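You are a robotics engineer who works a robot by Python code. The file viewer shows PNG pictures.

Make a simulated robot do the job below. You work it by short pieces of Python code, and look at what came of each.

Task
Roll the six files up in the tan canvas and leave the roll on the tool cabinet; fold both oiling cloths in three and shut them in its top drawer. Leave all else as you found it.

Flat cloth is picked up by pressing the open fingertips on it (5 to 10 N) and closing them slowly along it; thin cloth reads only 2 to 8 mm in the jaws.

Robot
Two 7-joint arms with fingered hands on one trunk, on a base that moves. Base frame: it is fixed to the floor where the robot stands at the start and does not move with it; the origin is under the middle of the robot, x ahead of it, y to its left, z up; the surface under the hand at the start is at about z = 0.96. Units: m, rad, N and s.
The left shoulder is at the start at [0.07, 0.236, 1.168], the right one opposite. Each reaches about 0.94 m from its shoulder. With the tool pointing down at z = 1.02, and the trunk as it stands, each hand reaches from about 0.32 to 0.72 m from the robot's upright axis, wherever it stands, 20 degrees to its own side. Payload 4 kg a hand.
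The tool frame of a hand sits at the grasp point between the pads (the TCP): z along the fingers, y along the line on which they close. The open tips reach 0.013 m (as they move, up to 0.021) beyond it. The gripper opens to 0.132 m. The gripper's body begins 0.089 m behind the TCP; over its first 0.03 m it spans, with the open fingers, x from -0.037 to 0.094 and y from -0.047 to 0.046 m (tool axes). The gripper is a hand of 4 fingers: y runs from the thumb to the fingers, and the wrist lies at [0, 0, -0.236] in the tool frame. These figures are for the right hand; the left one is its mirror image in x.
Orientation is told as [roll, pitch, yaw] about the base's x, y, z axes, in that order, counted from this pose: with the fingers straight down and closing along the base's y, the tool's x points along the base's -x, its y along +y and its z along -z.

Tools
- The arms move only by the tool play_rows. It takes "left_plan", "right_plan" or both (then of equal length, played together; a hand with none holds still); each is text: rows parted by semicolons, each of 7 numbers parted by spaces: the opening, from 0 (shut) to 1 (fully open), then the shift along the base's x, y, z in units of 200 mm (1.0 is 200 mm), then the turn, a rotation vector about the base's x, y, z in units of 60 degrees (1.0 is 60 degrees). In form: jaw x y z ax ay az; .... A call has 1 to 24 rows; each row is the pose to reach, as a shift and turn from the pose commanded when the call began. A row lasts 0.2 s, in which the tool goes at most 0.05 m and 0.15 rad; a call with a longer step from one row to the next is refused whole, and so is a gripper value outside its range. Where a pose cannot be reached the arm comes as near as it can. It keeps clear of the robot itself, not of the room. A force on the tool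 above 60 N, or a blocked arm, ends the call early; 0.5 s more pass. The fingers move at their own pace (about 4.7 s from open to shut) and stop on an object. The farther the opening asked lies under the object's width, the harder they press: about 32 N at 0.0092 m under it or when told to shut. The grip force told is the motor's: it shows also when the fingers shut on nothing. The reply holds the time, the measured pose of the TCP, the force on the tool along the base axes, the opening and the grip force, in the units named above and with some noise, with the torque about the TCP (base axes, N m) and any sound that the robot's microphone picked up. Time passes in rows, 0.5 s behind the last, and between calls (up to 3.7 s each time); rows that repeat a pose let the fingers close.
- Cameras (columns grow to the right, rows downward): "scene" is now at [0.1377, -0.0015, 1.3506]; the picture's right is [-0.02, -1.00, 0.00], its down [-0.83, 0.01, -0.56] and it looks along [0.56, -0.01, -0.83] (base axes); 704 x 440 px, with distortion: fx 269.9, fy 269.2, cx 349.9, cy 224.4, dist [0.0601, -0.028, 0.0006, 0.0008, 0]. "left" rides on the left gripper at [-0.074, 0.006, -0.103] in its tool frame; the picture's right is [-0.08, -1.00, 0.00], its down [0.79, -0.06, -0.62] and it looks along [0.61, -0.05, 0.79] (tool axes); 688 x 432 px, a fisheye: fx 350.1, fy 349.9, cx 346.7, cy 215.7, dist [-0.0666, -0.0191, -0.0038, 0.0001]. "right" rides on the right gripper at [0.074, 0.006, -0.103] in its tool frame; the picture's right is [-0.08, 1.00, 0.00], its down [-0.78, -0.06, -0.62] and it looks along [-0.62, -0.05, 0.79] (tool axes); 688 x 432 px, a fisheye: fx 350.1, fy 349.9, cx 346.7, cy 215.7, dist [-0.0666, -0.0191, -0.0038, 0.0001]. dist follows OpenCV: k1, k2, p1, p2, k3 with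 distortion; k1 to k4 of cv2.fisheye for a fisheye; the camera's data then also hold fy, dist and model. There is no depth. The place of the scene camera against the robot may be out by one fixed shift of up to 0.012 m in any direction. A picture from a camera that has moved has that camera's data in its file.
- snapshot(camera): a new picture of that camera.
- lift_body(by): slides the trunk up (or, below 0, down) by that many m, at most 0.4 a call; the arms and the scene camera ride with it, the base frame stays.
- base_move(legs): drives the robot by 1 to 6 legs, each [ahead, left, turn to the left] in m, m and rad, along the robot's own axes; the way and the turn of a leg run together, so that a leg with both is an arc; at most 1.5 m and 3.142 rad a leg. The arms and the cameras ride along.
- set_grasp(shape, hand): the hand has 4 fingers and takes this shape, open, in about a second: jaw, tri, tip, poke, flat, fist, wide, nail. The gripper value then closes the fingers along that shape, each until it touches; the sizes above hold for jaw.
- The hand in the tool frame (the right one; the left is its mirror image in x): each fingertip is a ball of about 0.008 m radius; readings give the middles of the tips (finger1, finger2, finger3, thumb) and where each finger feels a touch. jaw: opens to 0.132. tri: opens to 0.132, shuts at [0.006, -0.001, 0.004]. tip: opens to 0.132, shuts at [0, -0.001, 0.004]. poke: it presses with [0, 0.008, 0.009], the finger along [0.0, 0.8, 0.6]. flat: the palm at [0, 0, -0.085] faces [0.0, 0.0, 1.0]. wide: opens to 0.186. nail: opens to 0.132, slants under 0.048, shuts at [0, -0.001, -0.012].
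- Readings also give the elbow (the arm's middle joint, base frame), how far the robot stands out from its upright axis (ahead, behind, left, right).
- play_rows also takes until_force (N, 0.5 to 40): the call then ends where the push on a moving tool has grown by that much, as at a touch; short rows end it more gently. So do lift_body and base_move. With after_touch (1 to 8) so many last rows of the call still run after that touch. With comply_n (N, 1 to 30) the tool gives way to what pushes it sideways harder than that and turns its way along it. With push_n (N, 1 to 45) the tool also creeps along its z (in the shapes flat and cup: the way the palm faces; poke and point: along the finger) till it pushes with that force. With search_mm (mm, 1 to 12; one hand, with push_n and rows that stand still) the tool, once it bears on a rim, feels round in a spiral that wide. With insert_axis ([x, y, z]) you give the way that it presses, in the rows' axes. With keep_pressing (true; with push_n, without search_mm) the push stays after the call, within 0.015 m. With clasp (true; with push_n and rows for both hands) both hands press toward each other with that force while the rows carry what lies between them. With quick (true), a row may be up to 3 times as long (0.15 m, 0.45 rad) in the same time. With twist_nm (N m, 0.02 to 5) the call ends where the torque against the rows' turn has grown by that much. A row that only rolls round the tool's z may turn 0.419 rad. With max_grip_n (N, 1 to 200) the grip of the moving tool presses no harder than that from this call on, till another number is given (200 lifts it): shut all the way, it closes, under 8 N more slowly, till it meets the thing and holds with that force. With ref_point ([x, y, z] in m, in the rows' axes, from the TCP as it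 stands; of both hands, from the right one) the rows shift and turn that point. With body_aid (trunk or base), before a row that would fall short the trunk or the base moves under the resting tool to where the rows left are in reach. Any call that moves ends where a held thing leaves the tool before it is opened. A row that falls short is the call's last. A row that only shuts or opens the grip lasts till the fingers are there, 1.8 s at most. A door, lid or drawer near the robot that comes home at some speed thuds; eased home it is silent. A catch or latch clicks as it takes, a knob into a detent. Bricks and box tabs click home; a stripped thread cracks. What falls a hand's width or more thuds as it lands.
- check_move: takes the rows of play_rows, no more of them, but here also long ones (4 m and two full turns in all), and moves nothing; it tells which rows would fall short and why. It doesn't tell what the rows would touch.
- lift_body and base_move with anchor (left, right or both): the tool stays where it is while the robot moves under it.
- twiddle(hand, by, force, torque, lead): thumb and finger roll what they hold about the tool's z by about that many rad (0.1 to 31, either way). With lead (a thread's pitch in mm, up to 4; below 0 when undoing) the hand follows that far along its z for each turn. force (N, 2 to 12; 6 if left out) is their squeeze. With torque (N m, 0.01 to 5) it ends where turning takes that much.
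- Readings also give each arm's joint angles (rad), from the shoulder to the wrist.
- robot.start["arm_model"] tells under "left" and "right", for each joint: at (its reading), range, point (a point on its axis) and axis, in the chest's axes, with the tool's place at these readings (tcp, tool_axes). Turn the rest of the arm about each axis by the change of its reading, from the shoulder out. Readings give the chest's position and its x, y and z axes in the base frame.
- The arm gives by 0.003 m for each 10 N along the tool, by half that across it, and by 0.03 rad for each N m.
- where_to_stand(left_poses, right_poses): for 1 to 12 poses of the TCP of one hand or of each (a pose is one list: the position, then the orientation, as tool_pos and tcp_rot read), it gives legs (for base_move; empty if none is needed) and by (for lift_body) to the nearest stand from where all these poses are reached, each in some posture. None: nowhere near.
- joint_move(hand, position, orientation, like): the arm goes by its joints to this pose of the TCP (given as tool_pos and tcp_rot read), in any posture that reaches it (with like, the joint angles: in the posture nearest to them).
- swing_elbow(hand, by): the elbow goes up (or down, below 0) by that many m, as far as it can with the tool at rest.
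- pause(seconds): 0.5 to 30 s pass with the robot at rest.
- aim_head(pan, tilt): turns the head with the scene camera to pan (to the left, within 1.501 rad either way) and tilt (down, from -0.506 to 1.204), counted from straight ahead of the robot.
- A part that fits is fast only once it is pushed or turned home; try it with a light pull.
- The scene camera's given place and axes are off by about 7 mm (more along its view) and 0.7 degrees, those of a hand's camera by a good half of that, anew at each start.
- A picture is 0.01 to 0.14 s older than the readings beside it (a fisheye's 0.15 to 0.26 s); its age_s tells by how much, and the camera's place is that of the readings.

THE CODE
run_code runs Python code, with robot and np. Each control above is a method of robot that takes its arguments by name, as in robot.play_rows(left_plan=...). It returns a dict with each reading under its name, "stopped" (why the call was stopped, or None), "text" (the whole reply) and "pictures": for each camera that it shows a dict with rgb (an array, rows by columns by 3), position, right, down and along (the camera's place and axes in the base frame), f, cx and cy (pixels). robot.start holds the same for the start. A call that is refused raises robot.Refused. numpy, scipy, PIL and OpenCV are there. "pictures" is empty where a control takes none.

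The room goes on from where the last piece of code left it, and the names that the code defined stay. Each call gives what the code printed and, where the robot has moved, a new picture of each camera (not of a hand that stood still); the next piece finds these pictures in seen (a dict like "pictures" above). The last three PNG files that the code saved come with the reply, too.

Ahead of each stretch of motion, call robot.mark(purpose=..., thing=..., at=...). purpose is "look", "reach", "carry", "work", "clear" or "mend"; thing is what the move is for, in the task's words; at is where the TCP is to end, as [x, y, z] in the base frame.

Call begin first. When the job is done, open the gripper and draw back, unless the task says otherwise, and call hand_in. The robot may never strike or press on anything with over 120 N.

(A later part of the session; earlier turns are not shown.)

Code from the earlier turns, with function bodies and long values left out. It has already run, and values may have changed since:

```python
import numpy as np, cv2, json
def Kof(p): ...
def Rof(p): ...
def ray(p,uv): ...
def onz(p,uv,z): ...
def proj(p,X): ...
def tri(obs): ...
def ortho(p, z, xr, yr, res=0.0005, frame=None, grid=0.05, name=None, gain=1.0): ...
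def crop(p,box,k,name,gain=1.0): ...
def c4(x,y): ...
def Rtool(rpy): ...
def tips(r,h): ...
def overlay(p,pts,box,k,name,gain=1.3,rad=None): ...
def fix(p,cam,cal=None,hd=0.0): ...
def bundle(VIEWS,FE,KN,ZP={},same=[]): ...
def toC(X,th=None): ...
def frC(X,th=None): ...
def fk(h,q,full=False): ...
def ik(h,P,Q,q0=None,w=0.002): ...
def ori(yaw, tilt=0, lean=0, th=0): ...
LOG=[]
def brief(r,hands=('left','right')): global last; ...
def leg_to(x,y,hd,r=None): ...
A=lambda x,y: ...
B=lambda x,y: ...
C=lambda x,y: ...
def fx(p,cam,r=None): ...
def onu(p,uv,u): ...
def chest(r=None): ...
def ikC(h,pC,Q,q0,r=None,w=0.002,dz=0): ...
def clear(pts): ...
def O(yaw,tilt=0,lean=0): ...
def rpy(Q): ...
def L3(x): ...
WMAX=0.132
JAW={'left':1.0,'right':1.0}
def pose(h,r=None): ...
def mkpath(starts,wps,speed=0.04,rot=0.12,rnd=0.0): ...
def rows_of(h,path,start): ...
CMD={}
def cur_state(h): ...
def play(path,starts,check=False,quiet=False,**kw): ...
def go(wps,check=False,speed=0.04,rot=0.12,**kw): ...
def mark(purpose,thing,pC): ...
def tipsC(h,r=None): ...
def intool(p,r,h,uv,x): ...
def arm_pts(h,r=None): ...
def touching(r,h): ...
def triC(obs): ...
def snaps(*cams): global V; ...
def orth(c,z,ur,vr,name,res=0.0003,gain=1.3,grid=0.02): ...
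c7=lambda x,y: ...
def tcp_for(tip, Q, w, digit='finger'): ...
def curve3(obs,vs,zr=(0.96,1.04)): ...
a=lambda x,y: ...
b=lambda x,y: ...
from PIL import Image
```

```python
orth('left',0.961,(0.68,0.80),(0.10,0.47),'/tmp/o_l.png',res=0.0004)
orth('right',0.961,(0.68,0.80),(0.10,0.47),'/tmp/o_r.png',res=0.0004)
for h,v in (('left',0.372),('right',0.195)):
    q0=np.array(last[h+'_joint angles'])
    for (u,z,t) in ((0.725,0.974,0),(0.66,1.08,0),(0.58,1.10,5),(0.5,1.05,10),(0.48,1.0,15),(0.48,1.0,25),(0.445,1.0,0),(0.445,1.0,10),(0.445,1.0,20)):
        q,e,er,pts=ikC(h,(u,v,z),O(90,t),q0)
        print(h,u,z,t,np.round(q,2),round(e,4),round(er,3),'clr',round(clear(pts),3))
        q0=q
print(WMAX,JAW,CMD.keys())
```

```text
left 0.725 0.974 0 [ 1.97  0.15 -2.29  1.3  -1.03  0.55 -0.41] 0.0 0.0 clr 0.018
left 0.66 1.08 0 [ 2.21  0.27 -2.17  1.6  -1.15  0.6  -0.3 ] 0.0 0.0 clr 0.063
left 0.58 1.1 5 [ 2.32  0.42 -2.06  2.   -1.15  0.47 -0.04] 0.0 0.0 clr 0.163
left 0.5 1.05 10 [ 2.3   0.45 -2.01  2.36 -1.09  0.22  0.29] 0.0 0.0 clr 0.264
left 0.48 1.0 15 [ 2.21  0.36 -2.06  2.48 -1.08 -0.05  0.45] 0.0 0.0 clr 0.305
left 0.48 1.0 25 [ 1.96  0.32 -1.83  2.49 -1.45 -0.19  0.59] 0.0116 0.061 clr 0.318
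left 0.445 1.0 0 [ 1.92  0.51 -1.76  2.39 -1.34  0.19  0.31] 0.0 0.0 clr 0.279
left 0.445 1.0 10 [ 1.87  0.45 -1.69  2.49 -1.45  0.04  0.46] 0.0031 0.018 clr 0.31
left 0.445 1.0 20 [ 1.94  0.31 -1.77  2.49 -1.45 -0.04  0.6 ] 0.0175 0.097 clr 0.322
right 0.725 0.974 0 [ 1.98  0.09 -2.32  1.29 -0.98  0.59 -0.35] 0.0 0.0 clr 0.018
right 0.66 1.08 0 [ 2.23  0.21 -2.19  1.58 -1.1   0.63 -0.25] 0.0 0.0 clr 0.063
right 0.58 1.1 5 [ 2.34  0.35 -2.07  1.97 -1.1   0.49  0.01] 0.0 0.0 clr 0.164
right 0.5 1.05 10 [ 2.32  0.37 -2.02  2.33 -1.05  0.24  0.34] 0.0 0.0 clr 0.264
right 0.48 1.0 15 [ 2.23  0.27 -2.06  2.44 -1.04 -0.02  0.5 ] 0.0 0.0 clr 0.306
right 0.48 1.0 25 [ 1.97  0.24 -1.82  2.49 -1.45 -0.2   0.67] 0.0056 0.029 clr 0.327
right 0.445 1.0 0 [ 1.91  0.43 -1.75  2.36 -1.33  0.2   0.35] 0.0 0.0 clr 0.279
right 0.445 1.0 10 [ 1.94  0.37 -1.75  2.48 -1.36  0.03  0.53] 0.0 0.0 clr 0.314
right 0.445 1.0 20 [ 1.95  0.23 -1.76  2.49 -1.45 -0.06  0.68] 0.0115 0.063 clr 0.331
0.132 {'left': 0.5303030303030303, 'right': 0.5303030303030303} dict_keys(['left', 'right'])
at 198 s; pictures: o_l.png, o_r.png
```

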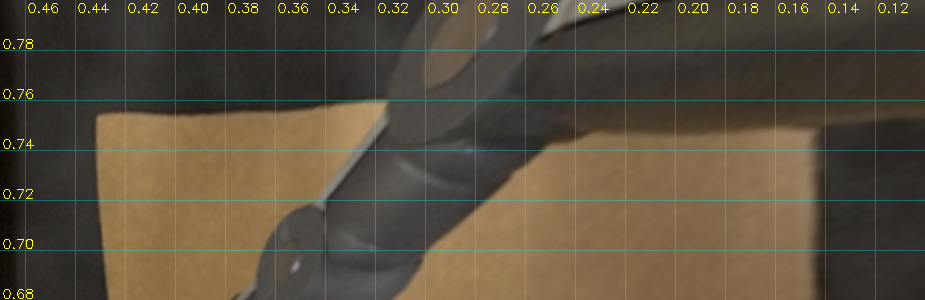

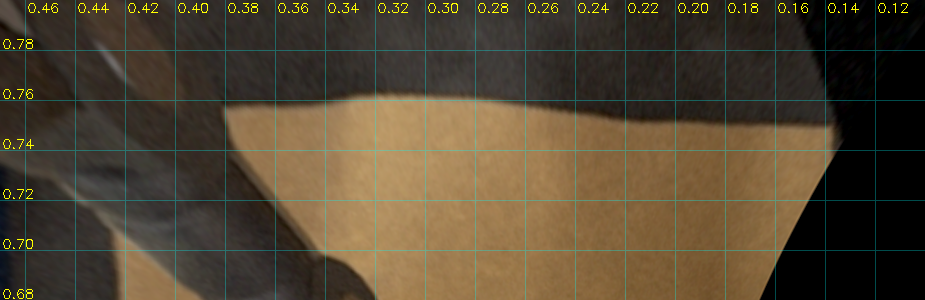

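```python
Q=O(90,0)
def f1(p,w=0.07): return tcp_for(np.array(p)+[0,0.0225,0],Q,w)
mark('work','tan canvas',f1((0.58,0.165,0.996)))
r=go([dict(right=(f1((0.530,0.246,0.997)),Q,0.07),n=2),
      dict(right=(f1((0.532,0.215,0.993)),Q,0.07),s=0.016),
      dict(right=(f1((0.528,0.170,0.991)),Q,0.07),s=0.016),
      dict(right=(f1((0.550,0.165,0.994)),Q,0.07),s=0.012),
      dict(right=(f1((0.580,0.165,0.999)),Q,0.07),s=0.016)])
mark('reach','tan canvas',(0.7175,0.195,0.985))
r=go([dict(right=((0.66,0.192,1.02),Q,0.055),left=((0.66,0.39,1.025),Q,0.055),s=0.025),
      dict(right=((0.705,0.195,1.005),Q,0.036),left=((0.71,0.374,1.008),Q,0.036),s=0.02),
      dict(right=((0.7175,0.195,0.986),Q,0.036),left=((0.7225,0.372,0.986),Q,0.036),s=0.012)])
print(tipsC('left'),tipsC('right'))
snaps()
crop(V['scene'],(250,150,450,320),5,'/tmp/o_s.png',1.2)
```

```text
t 200.6 stopped: None base [0.1633, 0.235, -0.249] chest z 1.2676
  right C [0.6233 0.1863 1.0042] rot [0.0, -0.002, 1.32] F [ 0.2 -0.5  0. ] w 0.0698 gf 0.1 q [2.101, 0.302, -2.15, 1.78, -1.068, 0.408, -0.133]
   > right joints allow a turn about the tool's z of: [3.142, -2.967]
t 203.5 stopped: None base [0.1633, 0.235, -0.249] chest z 1.2675
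  left C [0.7227 0.3723 0.9857] rot [0.002, -0.002, 1.32] F [ 0.2 -0.4  0.2] w 0.036 gf 0.0 q [1.983, 0.18, -2.231, 1.332, -1.093, 0.522, -0.428]
  right C [0.7181 0.1935 0.9863] rot [0.0, -0.002, 1.32] F [ 0.1 -0.5 -0.1] w 0.0369 gf 0.0 q [1.995, 0.133, -2.243, 1.337, -1.059, 0.541, -0.365]
   > left joints allow a turn about the tool's z of: [2.793, -3.491]
   > right joints allow a turn about the tool's z of: [3.491, -2.793]
[[0.6961 0.3954 0.9814]
 [0.6964 0.3724 0.9809]
 [0.6969 0.3496 0.9807]
 [0.7498 0.372  0.9821]] [[0.6914 0.1706 0.9805]
 [0.6922 0.194  0.9816]
 [0.6925 0.2171 0.981 ]
 [0.7472 0.1937 0.9827]]
at 204 s; pictures: scene, right, left, o_s.png
```

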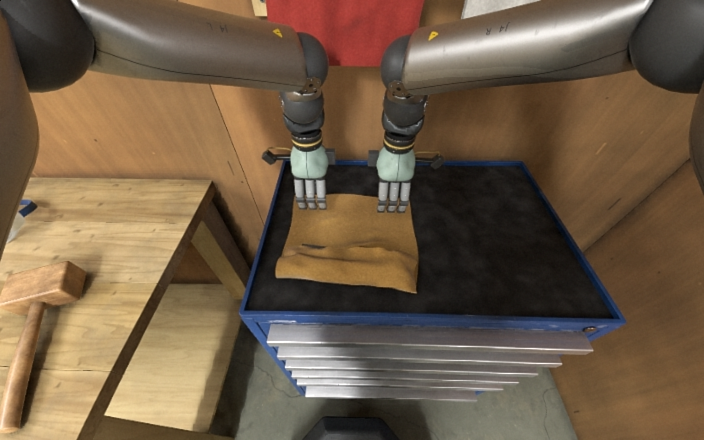

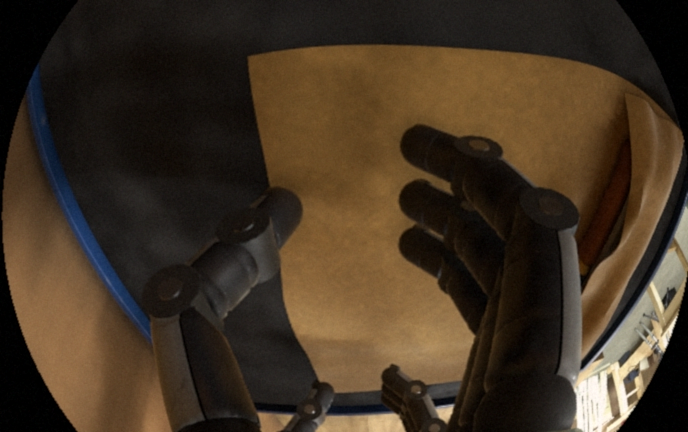

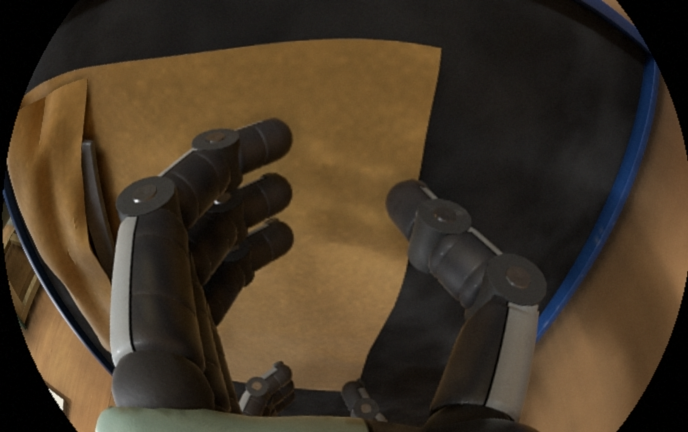

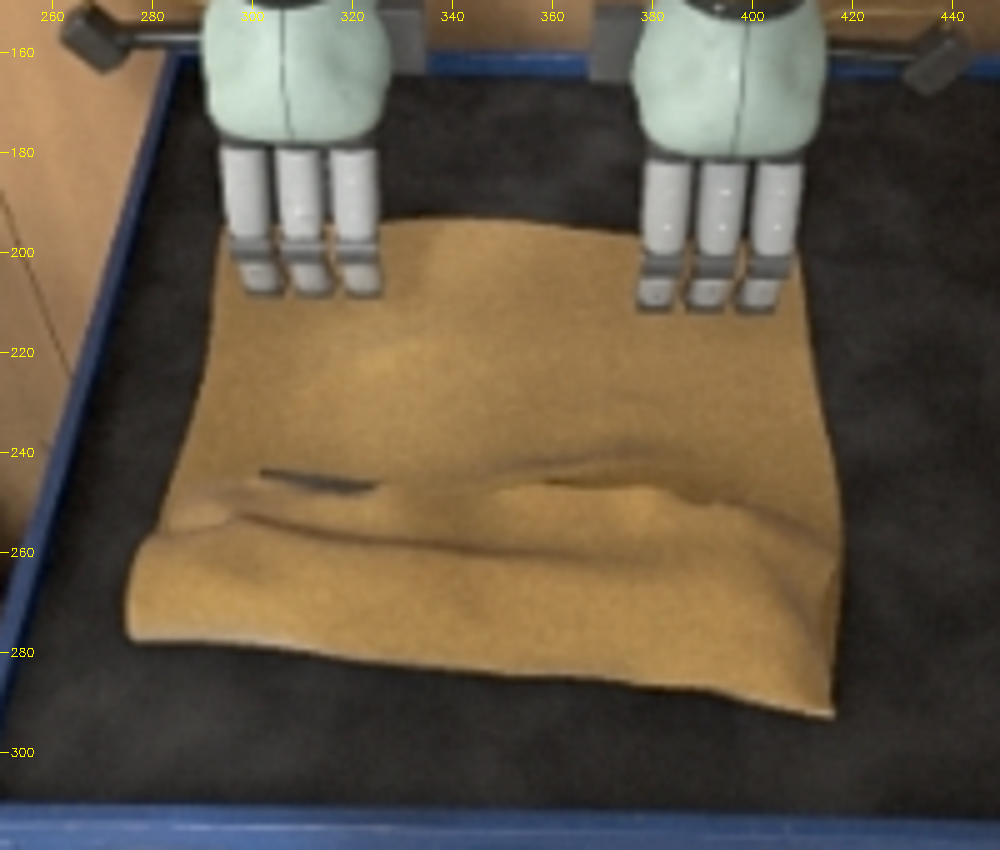

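```python
orth('left',0.961,(0.66,0.80),(0.26,0.46),'/tmp/o_l.png',res=0.0003)
orth('right',0.961,(0.66,0.80),(0.11,0.31),'/tmp/o_r.png',res=0.0003)
for r_ in LOG[-22:]:
    print(r_['clock'],r_['stopped'],[(h,np.round(toC(r_[h+'_tool_pos']),4).tolist(),r_[h+'_grip_width'],r_[h+'_grip_force'],np.round(r_[h+'_ft_force'],1).tolist()) for h in('left','right') if h+'_tool_pos' in r_])
```

```text
150.1 None [('left', [0.5088, 0.3957, 0.9829], 0.0341, 0.0, [0.1, -0.2, 0.1]), ('right', [0.5068, 0.2045, 0.9823], 0.0344, 0.0, [0.1, -0.4, 0.0])]
153.0 None [('left', [0.5138, 0.3951, 0.9708], 0.0124, 2.9, [-2.0, 1.3, 12.7]), ('right', [0.5151, 0.2044, 0.9698], 0.0158, 12.6, [0.3, -0.2, 3.6])]
154.9 None [('left', [0.5153, 0.395, 0.9709], 0.0053, 21.9, [0.7, 0.1, 11.2]), ('right', [0.516, 0.2056, 0.9714], 0.0037, 22.0, [0.7, -0.5, 5.3])]
157.3 None [('left', [0.4904, 0.3955, 0.9878], 0.0, 22.5, [0.4, -0.6, 0.0]), ('right', [0.4927, 0.2052, 0.9918], 0.0003, 22.0, [0.9, -0.3, 0.1])]
159.0 stopped in row 6 (left hand): the held thing left the tool; the commanded pose is now the measured one [('left', [0.4486, 0.3956, 0.9932], 0.0, 17.3, [0.7, 0.0, -0.2]), ('right', [0.4493, 0.2058, 0.9933], 0.0, 22.3, [0.8, 0.0, -0.4])]
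161.5 None [('left', [0.4792, 0.3853, 0.9802], 0.0242, 0.0, [0.3, -0.2, -0.2]), ('right', [0.4497, 0.2057, 0.9931], 0.0, 22.4, [0.6, -0.3, -0.1])]
163.1 None [('left', [0.4761, 0.3857, 0.9791], 0.0, 0.1, [0.3, -0.6, 0.1]), ('right', [0.4496, 0.2058, 0.9931], 0.0, 22.4, [0.6, -0.2, -0.3])]
164.9 None [('left', [0.4506, 0.3912, 0.9938], 0.0, 10.4, [-0.1, -3.6, -0.5]), ('right', [0.4494, 0.2061, 0.9932], 0.0, 22.2, [0.8, 2.1, -0.1])]
168.0 None [('left', [0.5429, 0.3838, 1.0109], 0.0, 10.2, [-0.6, -1.3, -0.8]), ('right', [0.5473, 0.2073, 1.0048], 0.0, 22.2, [0.1, 0.1, -0.3])]
169.4 None [('left', [0.5563, 0.3835, 1.0073], 0.0, 9.8, [-0.8, -0.9, -0.3]), ('right', [0.5604, 0.2069, 0.9989], 0.0, 22.4, [-0.1, 0.0, 0.3])]
171.7 None [('left', [0.5607, 0.3836, 1.0289], 0.044, 0.0, [-0.2, -0.1, -0.4]), ('right', [0.5648, 0.2067, 1.0247], 0.0434, 0.1, [-0.3, -0.8, 0.0])]
175.9 None [('left', [0.5547, 0.3138, 0.9961], 0.075, 0.0, [0.1, 0.2, 0.4]), ('right', [0.5354, 0.1233, 1.0094], 0.0747, 0.1, [0.1, -0.8, 0.2])]
177.6 None [('left', [0.5733, 0.3032, 1.0253], 0.075, 0.2, [0.1, -0.2, 0.4]), ('right', [0.5354, 0.1238, 1.0096], 0.0747, 0.1, [0.0, -0.6, 0.1])]
179.2 None [('left', [0.5283, 0.3844, 1.0261], 0.075, 0.1, [0.8, -0.2, 0.8]), ('right', [0.5242, 0.2247, 1.0235], 0.0673, 0.0, [0.2, -0.8, 0.1])]
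183.3 None [('left', [0.6229, 0.375, 1.0015], 0.075, 0.0, [0.3, -0.2, -0.1]), ('right', [0.6228, 0.2126, 1.0], 0.0673, 0.0, [-0.5, -0.7, 1.1])]
186.4 None [('left', [0.5555, 0.371, 1.0347], 0.1166, 0.0, [0.6, 0.0, 0.0]), ('right', [0.5456, 0.215, 1.0298], 0.1107, 0.1, [0.0, -0.4, -0.1])]
187.8 None [('left', [0.5556, 0.3605, 0.9745], 0.1169, 0.1, [0.2, -0.6, 0.3]), ('right', [0.5431, 0.2271, 0.9749], 0.1107, 0.0, [0.2, -0.7, -0.2])]
190.5 stopped in row 13 (right hand): the held thing left the tool; the commanded pose is now the measured one [('left', [0.5422, 0.3607, 0.9747], 0.0725, 4.9, [1.1, -0.5, 0.4]), ('right', [0.5382, 0.2278, 0.9747], 0.0626, 7.8, [-0.3, -0.3, 0.0])]
193.2 None [('left', [0.543, 0.3608, 0.9762], 0.058, 0.0, [1.9, -0.2, 4.1]), ('right', [0.5382, 0.2277, 0.9746], 0.0601, 9.4, [0.0, -0.8, -0.4])]
197.5 None [('left', [0.6002, 0.4104, 1.0297], 0.0698, 0.1, [0.1, -0.2, 0.3]), ('right', [0.5701, 0.269, 1.0234], 0.0694, 0.1, [-0.1, -0.5, 0.1])]
200.6 None [('left', [0.6001, 0.4104, 1.0301], 0.0698, 0.1, [-0.1, -0.2, 0.2]), ('right', [0.6233, 0.1863, 1.0042], 0.0698, 0.1, [0.1, -0.5, 0.0])]
203.5 None [('left', [0.7227, 0.3723, 0.9857], 0.036, 0.0, [0.1, -0.4, 0.2]), ('right', [0.7181, 0.1935, 0.9863], 0.0369, 0.0, [0.0, -0.5, -0.1])]
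at 204 s; pictures: o_l.png, o_r.png
```

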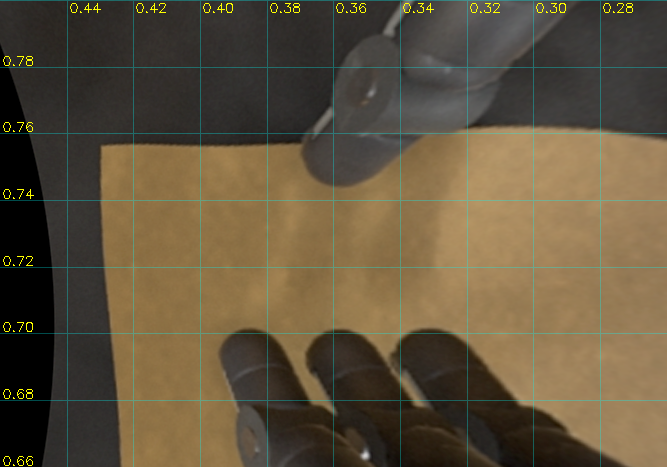

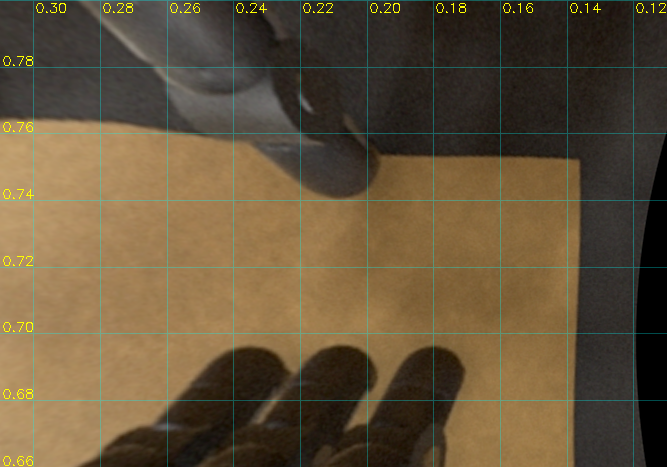

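```python
Q=O(90,0)
mark('reach','tan canvas',(0.70,0.195,0.972))
r=go([dict(right=((0.7175,0.195,0.9745),Q,0.036),left=((0.7225,0.372,0.9745),Q,0.036),n=2)],quiet=True)
print([np.round(toC(r[h+'_ft_force']),1) for h in('left','right')])
r=go([dict(right=(None,None,None),left=(None,None,None),n=4),
      dict(right=((0.7005,0.195,0.9745),Q,0.0),left=((0.7055,0.372,0.9745),Q,0.0),n=9),
      dict(right=(None,None,None),left=(None,None,None),n=5)],push_n=7,max_grip_n=10)
CMD.clear()
print(tipsC('left'),tipsC('right'))
```

```text
[array([0.1, 0. , 0.3]), array([ 0. , -0.5,  0.2])]
t 208.9 stopped: None base [0.1633, 0.235, -0.249] chest z 1.2674
  left C [0.7062 0.3717 0.9706] rot [-0.002, -0.002, 1.321] F [0.5 0.3 9. ] w 0.005 gf 10.3 q [1.948, 0.22, -2.18, 1.4, -1.114, 0.442, -0.401]
  right C [0.701  0.1946 0.9703] rot [-0.004, -0.004, 1.317] F [ 1.2 -0.7  6.3] w 0.0071 gf 9.9 q [1.976, 0.164, -2.222, 1.414, -1.049, 0.476, -0.319]
   > left_mean force: [0.83, -0.1, 6.99]
   > right_mean force: [0.69, -0.9, 7.24]
   > left joints allow a turn about the tool's z of: [2.793, -3.491]
   > right joints allow a turn about the tool's z of: [3.491, -2.793]
[[0.7014 0.3943 0.9678]
 [0.6961 0.3715 0.966 ]
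 [0.6999 0.3483 0.9678]
 [0.7123 0.3715 0.9704]] [[0.6952 0.1717 0.9669]
 [0.6915 0.1947 0.9663]
 [0.6943 0.2177 0.9675]
 [0.709  0.1946 0.969 ]]
at 209 s; pictures: scene, right, left
```

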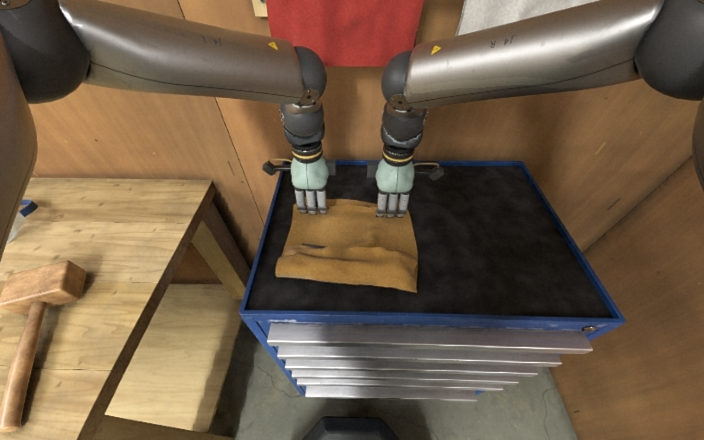

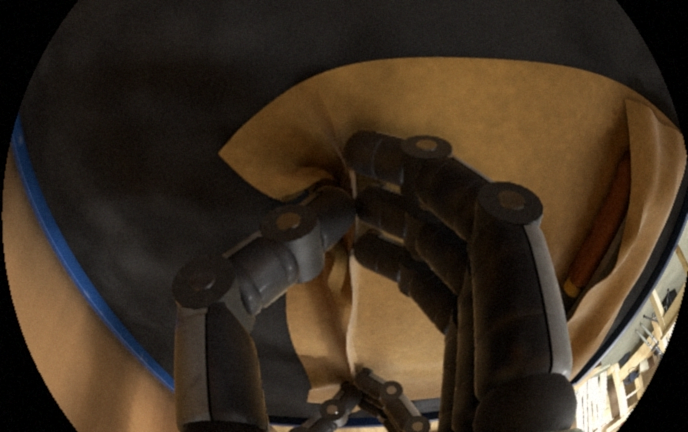

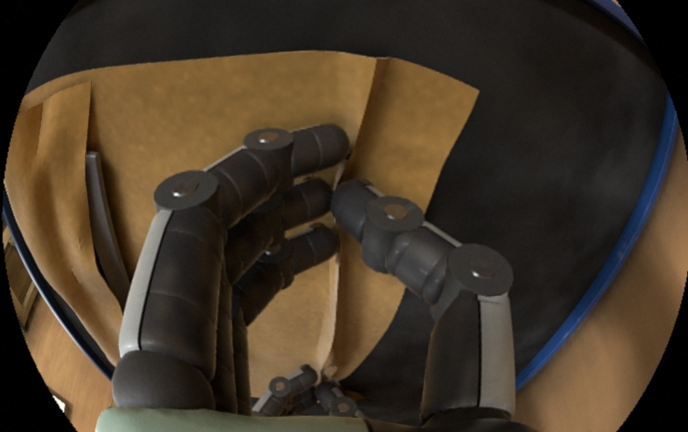

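```python
Q=O(90,0)
def arcp(up,R,th,v): 
    t=np.radians(th); return (up+R*np.cos(t)+0.002,v,0.967+R*np.sin(t))
mark('work','tan canvas',(0.57,0.198,1.09))
w=[]
for th,dv in((10,0.001),(25,0.003),(42,0.004),(60,0.004),(78,0.004),(95,0.004)):
    w.append(dict(left=(arcp(0.588,0.115+0.005*th/90,th,0.372-dv),Q,0.0),right=(arcp(0.577,0.121+0.003*th/90,th,0.195+dv),Q,0.0),n=2))
r=go(w)
snaps()
crop(V['scene'],(250,130,450,320),5,'/tmp/o_s.png',1.2)
```

```text
t 211.5 stopped: stopped in row 10 (left hand): the held thing left the tool; the commanded pose is now the measured one base [0.1633, 0.235, -0.249] chest z 1.2681
  left C [0.6191 0.3682 1.0787] rot [0.0, -0.004, 1.319] F [0.2 0.  0. ] w 0.0 gf 2.4 q [2.175, 0.368, -2.012, 1.775, -1.257, 0.501, -0.211]
  right C [0.6091 0.198  1.0829] rot [0.009, 0.004, 1.325] F [-0.  -0.7 -0.1] w 0.0 gf 9.6 q [2.224, 0.304, -2.049, 1.785, -1.187, 0.553, -0.136]
   > left joints allow a turn about the tool's z of: [2.967, -3.142]
   > right joints allow a turn about the tool's z of: [3.142, -3.142]
   > stopped in row 10 (left hand): the held thing left the tool; the commanded pose is now the measured one
at 212 s; pictures: scene, right, left, o_s.png
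```

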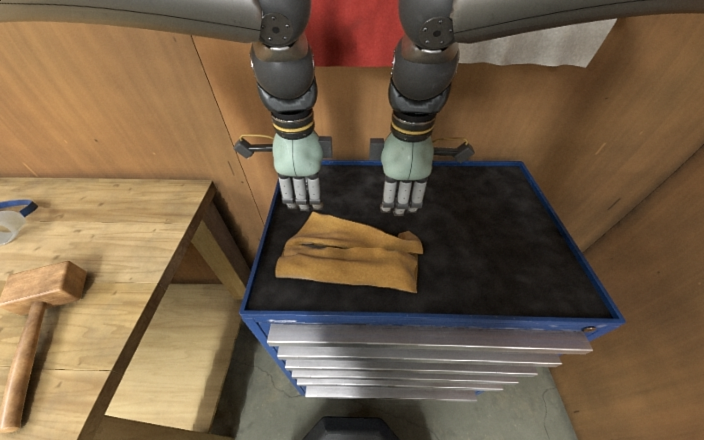

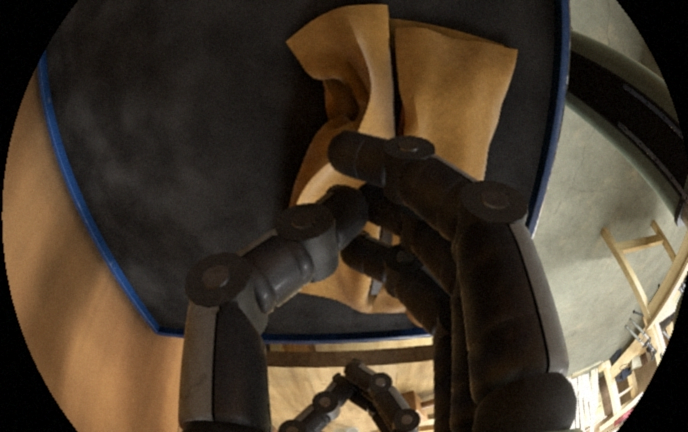

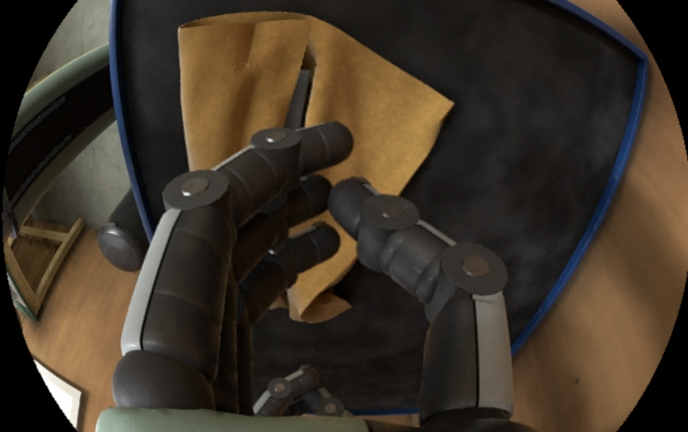

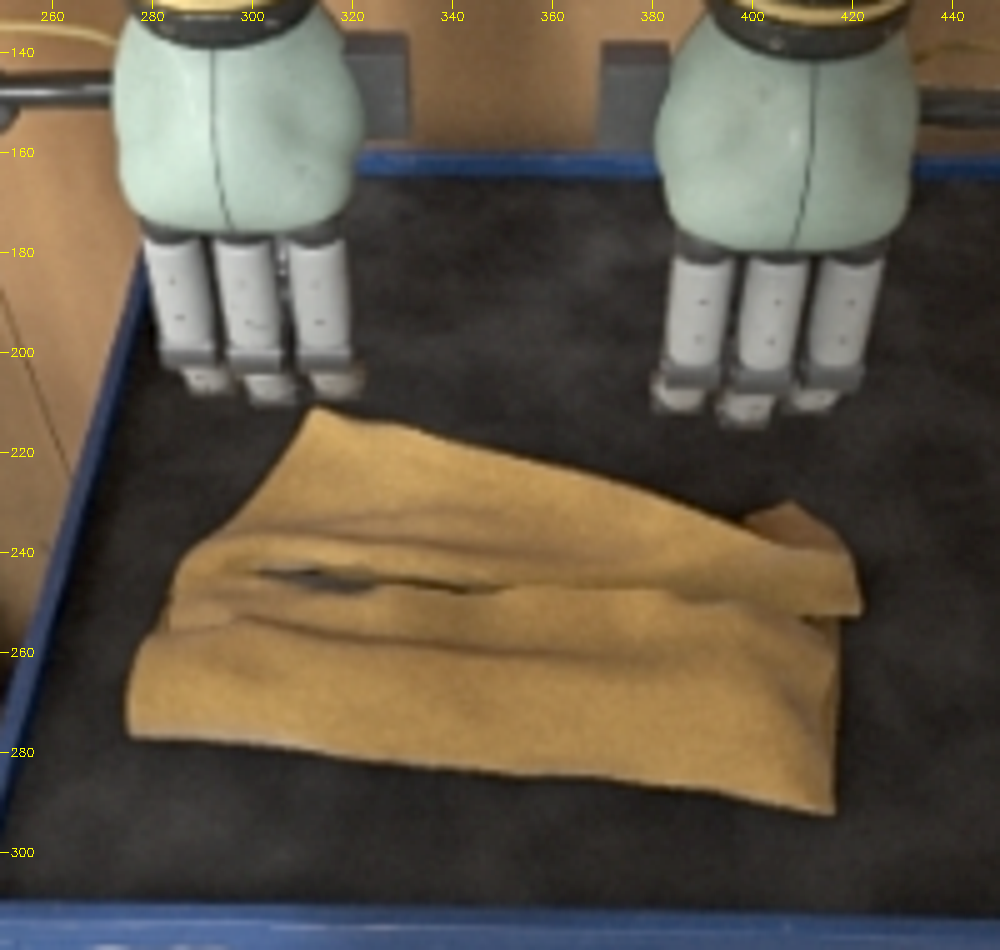

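```python
snaps()
crop(V['left'],(150,0,480,340),3,'/tmp/c_l.png',1.3)
crop(V['right'],(240,0,560,340),3,'/tmp/c_r.png',1.3)
orth('scene',0.975,(0.46,0.76),(0.09,0.47),'/tmp/o_s.png',res=0.0004)
print(tipsC('left'),tipsC('right'))
print(LOG[-1]['text'])
```

```text
[[0.6172 0.3911 1.0756]
 [0.6099 0.3686 1.0729]
 [0.6157 0.3449 1.0744]
 [0.6225 0.3684 1.0778]] [[0.6066 0.1755 1.0802]
 [0.5976 0.1981 1.0771]
 [0.6068 0.2217 1.0795]
 [0.613  0.1977 1.0823]]
clock: 211.5
left_tool_pos: [0.691, 0.2035, 1.0787]
left_tcp_rot: [0.0, -0.004, 1.319]
left_ft_force: [0.2, 0.0, 0.0]
left_torque: [0.0, 0.03, 0.01]
left_grip_width: 0.0
left_grip_force: 2.4
left_shape: jaw
left_fingertips: [[-0.0229, 0.002, 0.0032], [-0.0004, 0.0093, 0.0058], [0.0233, 0.0034, 0.0042], [-0.0002, -0.0033, 0.0009]]
left_joint angles: [2.175, 0.368, -2.012, 1.775, -1.257, 0.501, -0.211]
left_elbow: [0.588, 0.474, 1.4471]
right_tool_pos: [0.6392, 0.0411, 1.0829]
right_tcp_rot: [0.009, 0.004, 1.325]
right_ft_force: [-0.2, -0.7, -0.1]
right_torque: [0.12, -0.03, 0.0]
right_grip_width: 0.0
right_grip_force: 9.6
right_shape: jaw
right_fingertips: [[0.0225, 0.0026, 0.0028], [-0.0002, 0.0115, 0.0059], [-0.0237, 0.0022, 0.0033], [0.0003, -0.0039, 0.0006]]
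right_joint angles: [2.224, 0.304, -2.049, 1.785, -1.187, 0.553, -0.136]
right_elbow: [0.425, -0.1519, 1.4631]
left joints allow a turn about the tool's z of: [2.967, -3.142]
right joints allow a turn about the tool's z of: [3.142, -3.142]
trunk travel left (down, up): [-0.748, 0.192]
robot x, y, heading: [0.1633, 0.235, -0.249]
stands out: [0.58, 0.29, 0.41, 0.38]
chest position: [0.1699, 0.2361, 1.2681]
chest axes: [[0.9692, -0.2463, -0.0045], [0.2463, 0.9692, -0.0001], [0.0044, -0.001, 1.0]]
head pan, tilt: [0.0, 0.852]
stopped in row 10 (left hand): the held thing left the tool; the commanded pose is now the measured one
at 212 s; pictures: c_l.png, c_r.png, o_s.png
```

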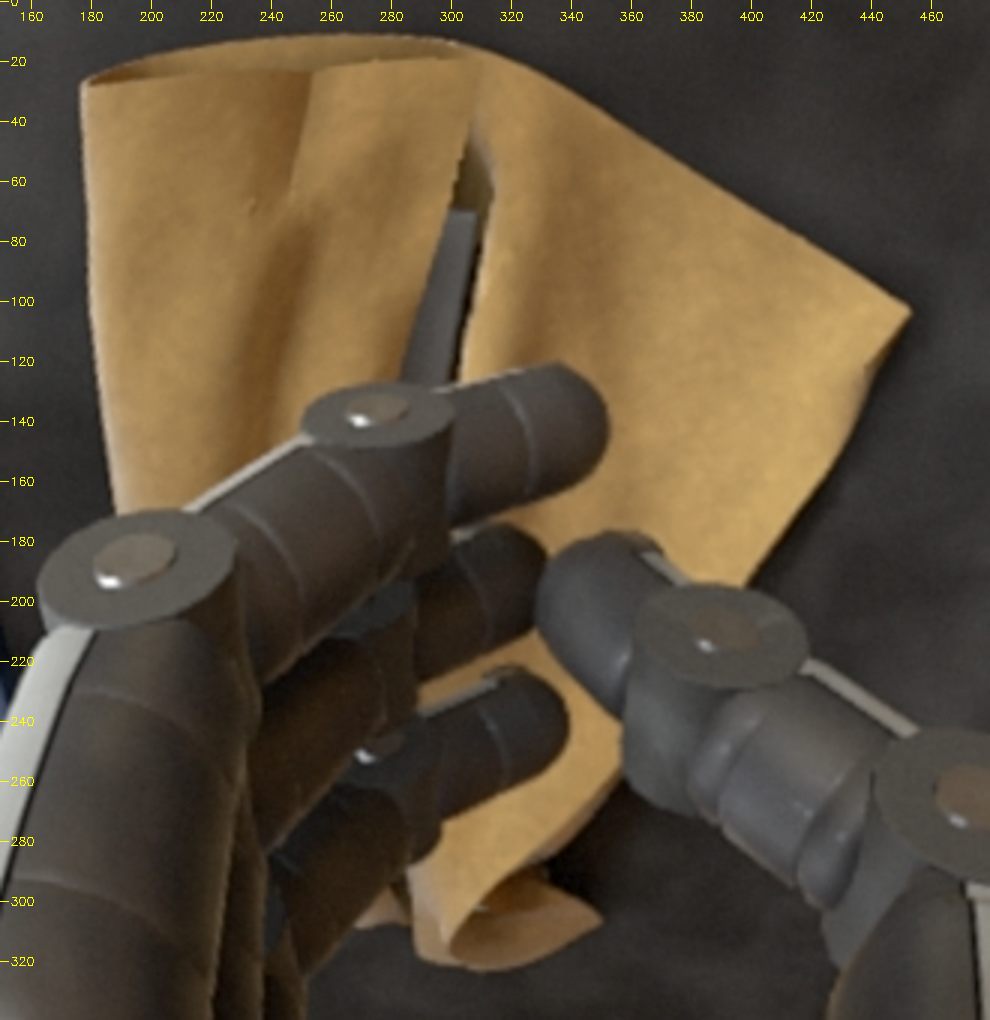

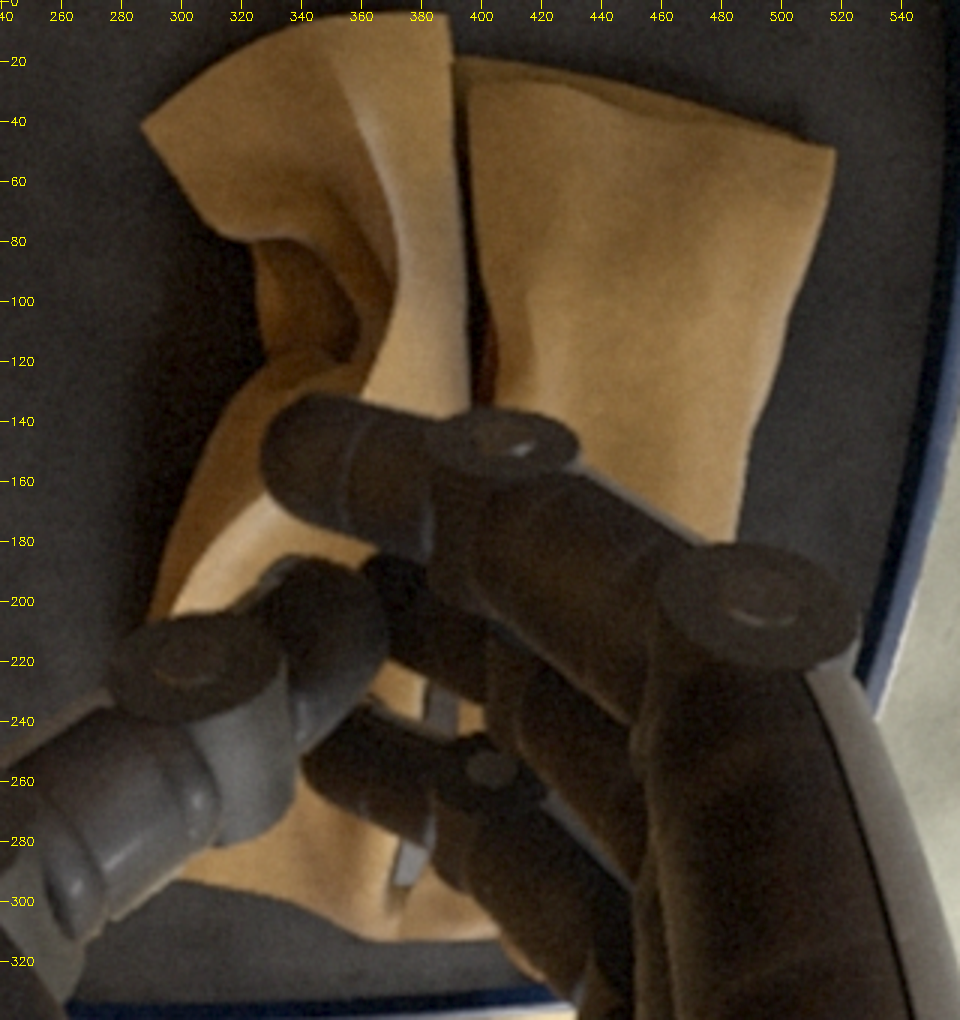

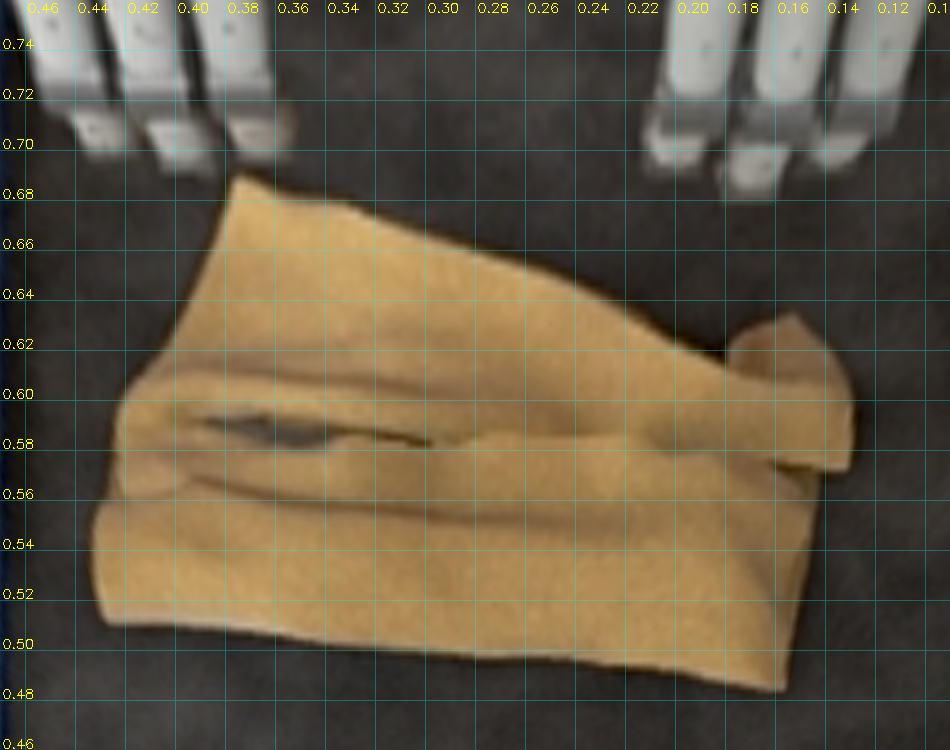

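```python
crop(V['scene'],(265,195,435,305),7,'/tmp/c_s.png',1.2)
crop(V['left'],(250,230,400,340),7,'/tmp/c_l.png',1.5)
crop(V['right'],(260,230,440,330),6,'/tmp/c_r.png',1.5)
```

```text
at 212 s; pictures: c_s.png, c_l.png, c_r.png
```

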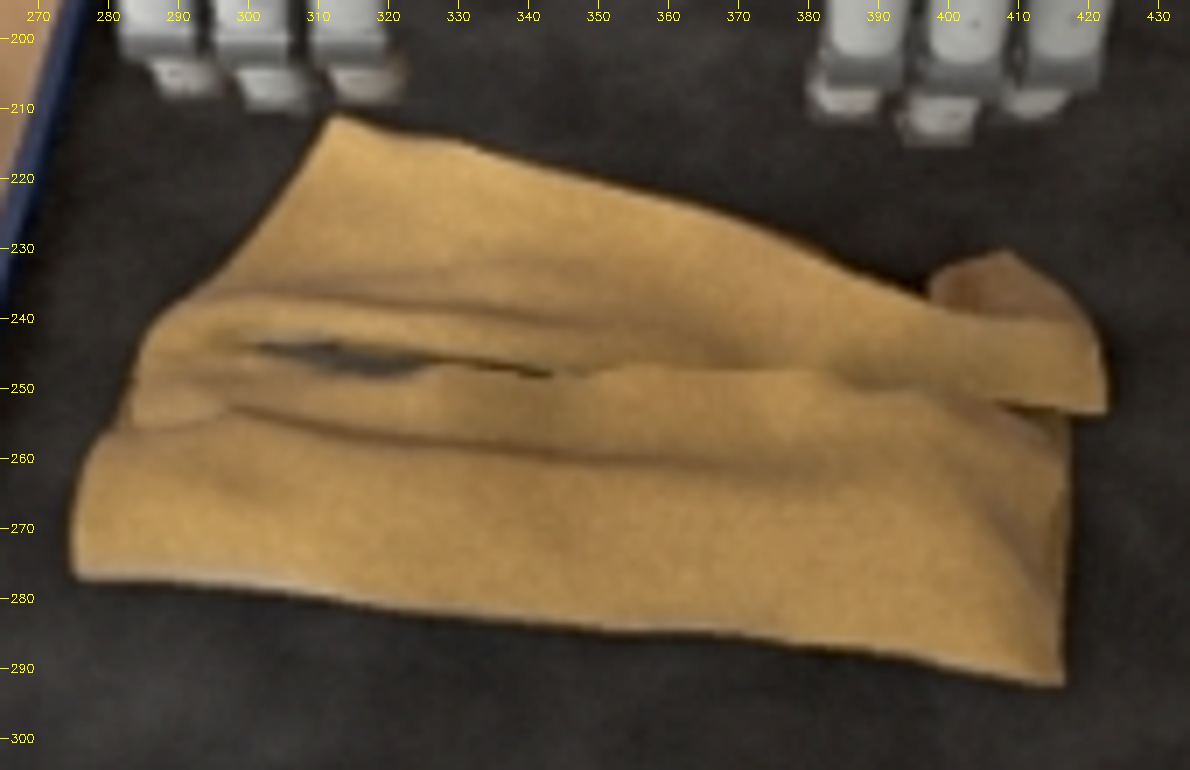

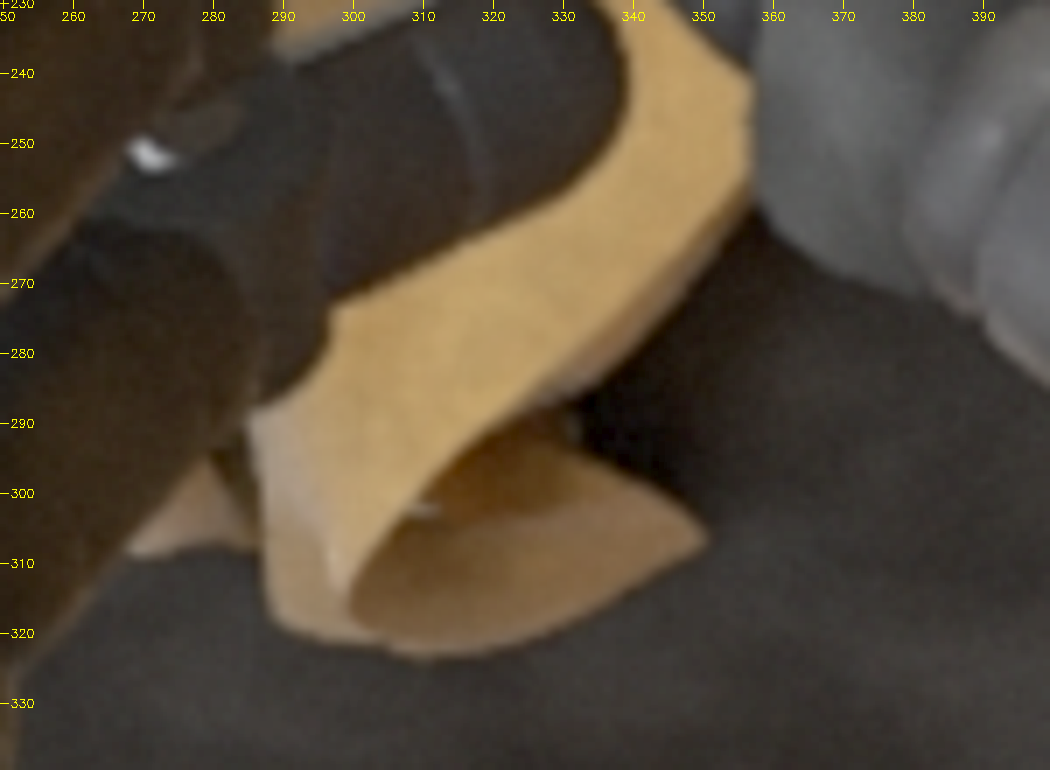

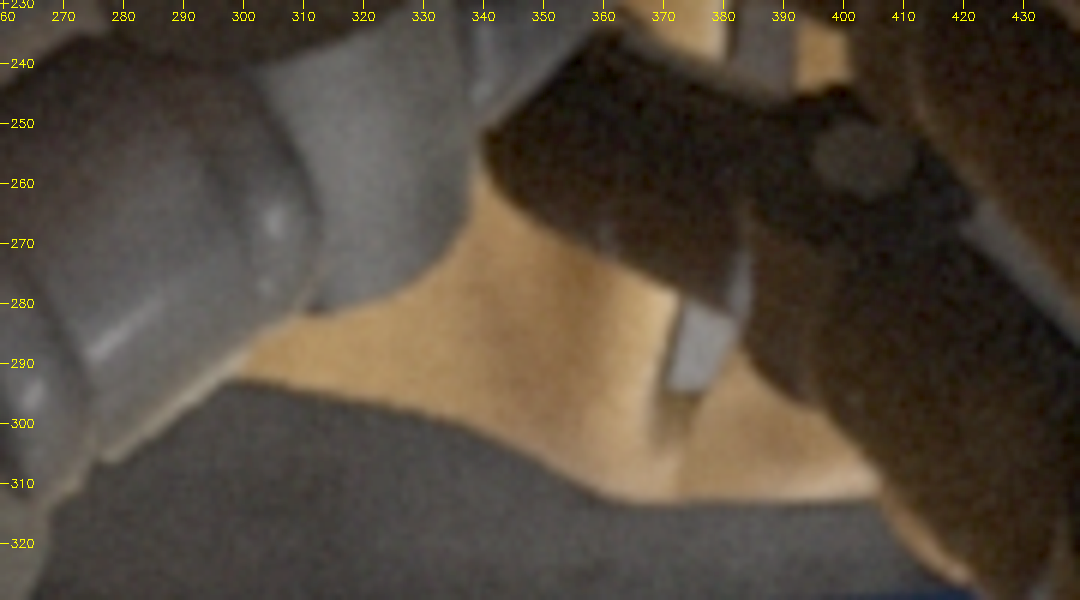

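```python
L_,R_,S_=V['left'],V['right'],V['scene']
print('left corner',triC([(L_,(453,104)),(S_,(312.5,211))]))
print('right corner',triC([(R_,(287,42)),(S_,(408,230.5)),(L_,(350.5,306.5))]))
print('ridge right end near',triC([(R_,(390,5)),(S_,(422.5,253)),(L_,(289,318))]))
print('ridge right end top',triC([(R_,(349,15)),(S_,(420,240.5)),(L_,(300,319))]))
print('file tip',triC([(L_,(308,70)),(R_,(371,294)),(S_,(301,243.5))]))
print('near fold R',triC([(R_,(517,49)),(S_,(416.5,292))]))
print('near fold L',triC([(L_,(177,27)),(S_,(275.5,277))]))
sil_S=[(312.5,211),(320,213.5),(330,214.5),(340,218),(350,220.5),(360,223),(370,226),(380,230),(390,234.5),(397,238),(405,240),(415,240),(420,240.5)]
sil_L=[(453,104),(441,122),(432,150),(415,175),(398,195),(357,255),(345,268),(330,282),(315,293),(305,304),(299,316)]
print(curve3([(S_,sil_S),(L_,sil_L)],np.arange(0.15,0.39,0.02),(0.955,1.06)).round(3))
sil_R=[(349,15),(358,35),(368,60),(372,85),(368,110),(360,132),(328,166),(310,182),(297,203)]
print(curve3([(S_,sil_S),(R_,sil_R)],np.arange(0.14,0.28,0.02),(0.955,1.06)).round(3))
edge_R=[(287,42),(300,60),(312,77),(325,80),(338,79),(350,92),(358,108),(355,120),(340,118),(328,120),(312,140),(298,170),(290,205)]
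print(toC(onz(R_,edge_R,0.963)).round(3))
```

```text
left corner (array([0.6915, 0.3763, 0.9715]), [0.0014, 0.0014])
right corner (array([0.6429, 0.1512, 0.9615]), [0.0001, 0.0018, 0.0018])
ridge right end near (array([0.5774, 0.1299, 0.9667]), [0.0005, 0.002, 0.0017])
ridge right end top (array([0.5982, 0.136 , 0.9759]), [0.0044, 0.0068, 0.0103])
file tip (array([0.5964, 0.39  , 0.9685]), [0.0015, 0.0012, 0.0013])
near fold R (array([0.4886, 0.1545, 0.9675]), [0.0003, 0.0003])
near fold L (array([0.5092, 0.4264, 0.9787]), [0.0002, 0.0002])
[[0.15  0.596 0.982 0.012 2.   ]
 [0.17  0.592 0.996 0.    2.   ]
 [0.19  0.593 1.003 0.    2.   ]
 [0.21  0.596 1.014 0.    2.   ]
 [0.23  0.599 1.023 0.    2.   ]
 [0.25  0.627 1.001 0.    2.   ]
 [0.27  0.642 0.992 0.    2.   ]
 [0.29  0.652 0.988 0.    2.   ]
 [0.31  0.661 0.985 0.    2.   ]
 [0.33  0.673 0.981 0.    2.   ]
 [0.35  0.682 0.974 0.    2.   ]
 [0.37  0.683 0.98  0.    2.   ]]
[[0.14  0.601 0.983 0.    2.   ]
 [0.16  0.594 0.992 0.    2.   ]
 [0.18  0.594 0.997 0.    2.   ]
 [0.2   0.6   1.003 0.001 2.   ]
 [0.22  0.616 0.998 0.    2.   ]
 [0.24  0.633 0.99  0.    2.   ]
 [0.26  0.646 0.983 0.001 2.   ]
 [0.28  0.656 0.973 0.011 2.   ]]
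[[0.643 0.151 0.963]
 [0.636 0.165 0.963]
 [0.629 0.177 0.963]
 [0.621 0.18  0.963]
 [0.612 0.18  0.963]
 [0.605 0.19  0.963]
 [0.601 0.202 0.963]
 [0.603 0.211 0.963]
 [0.613 0.209 0.963]
 [0.622 0.21  0.963]
 [0.634 0.224 0.963]
 [0.647 0.248 0.963]
 [0.659 0.279 0.963]]
at 212 s; pictures: none, as the robot has not moved
```

```python
CMD.clear()
mark('mend','tan canvas',(0.61,0.21,1.025))
r=go([dict(right=((0.610,0.208,1.028),O(72,0),0.05),left=((0.655,0.362,1.045),O(78,0),0.055),n=9)])
print(tipsC('left'),tipsC('right'))
snaps()
crop(V['left'],(200,20,560,380),3,'/tmp/c_l.png',1.3)
crop(V['right'],(180,0,540,360),3,'/tmp/c_r.png',1.4)
```

```text
t 214.5 stopped: None base [0.1633, 0.235, -0.249] chest z 1.2681
  left C [0.6538 0.3627 1.0451] rot [0.002, 0.0, 1.117] F [-0.1 -0.1 -0.2] w 0.0459 gf 0.0 q [2.11, 0.298, -2.087, 1.637, -1.194, 0.487, -0.476]
  right C [0.6088 0.2077 1.0283] rot [0.0, 0.0, 1.007] F [ 0.2 -0.7  0.2] w 0.0391 gf 0.0 q [2.089, 0.297, -2.03, 1.794, -1.173, 0.414, 0.211]
   > left joints allow a turn about the tool's z of: [2.793, -3.491]
   > right joints allow a turn about the tool's z of: [2.793, -3.491]
[[0.6282 0.392  1.0405]
 [0.6224 0.3696 1.0398]
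 [0.6183 0.3463 1.04  ]
 [0.6852 0.3558 1.0421]] [[0.5746 0.1948 1.0221]
 [0.5823 0.216  1.0222]
 [0.5881 0.2381 1.0225]
 [0.6375 0.1983 1.0248]]
at 215 s; pictures: scene, right, left, c_l.png, c_r.png
```

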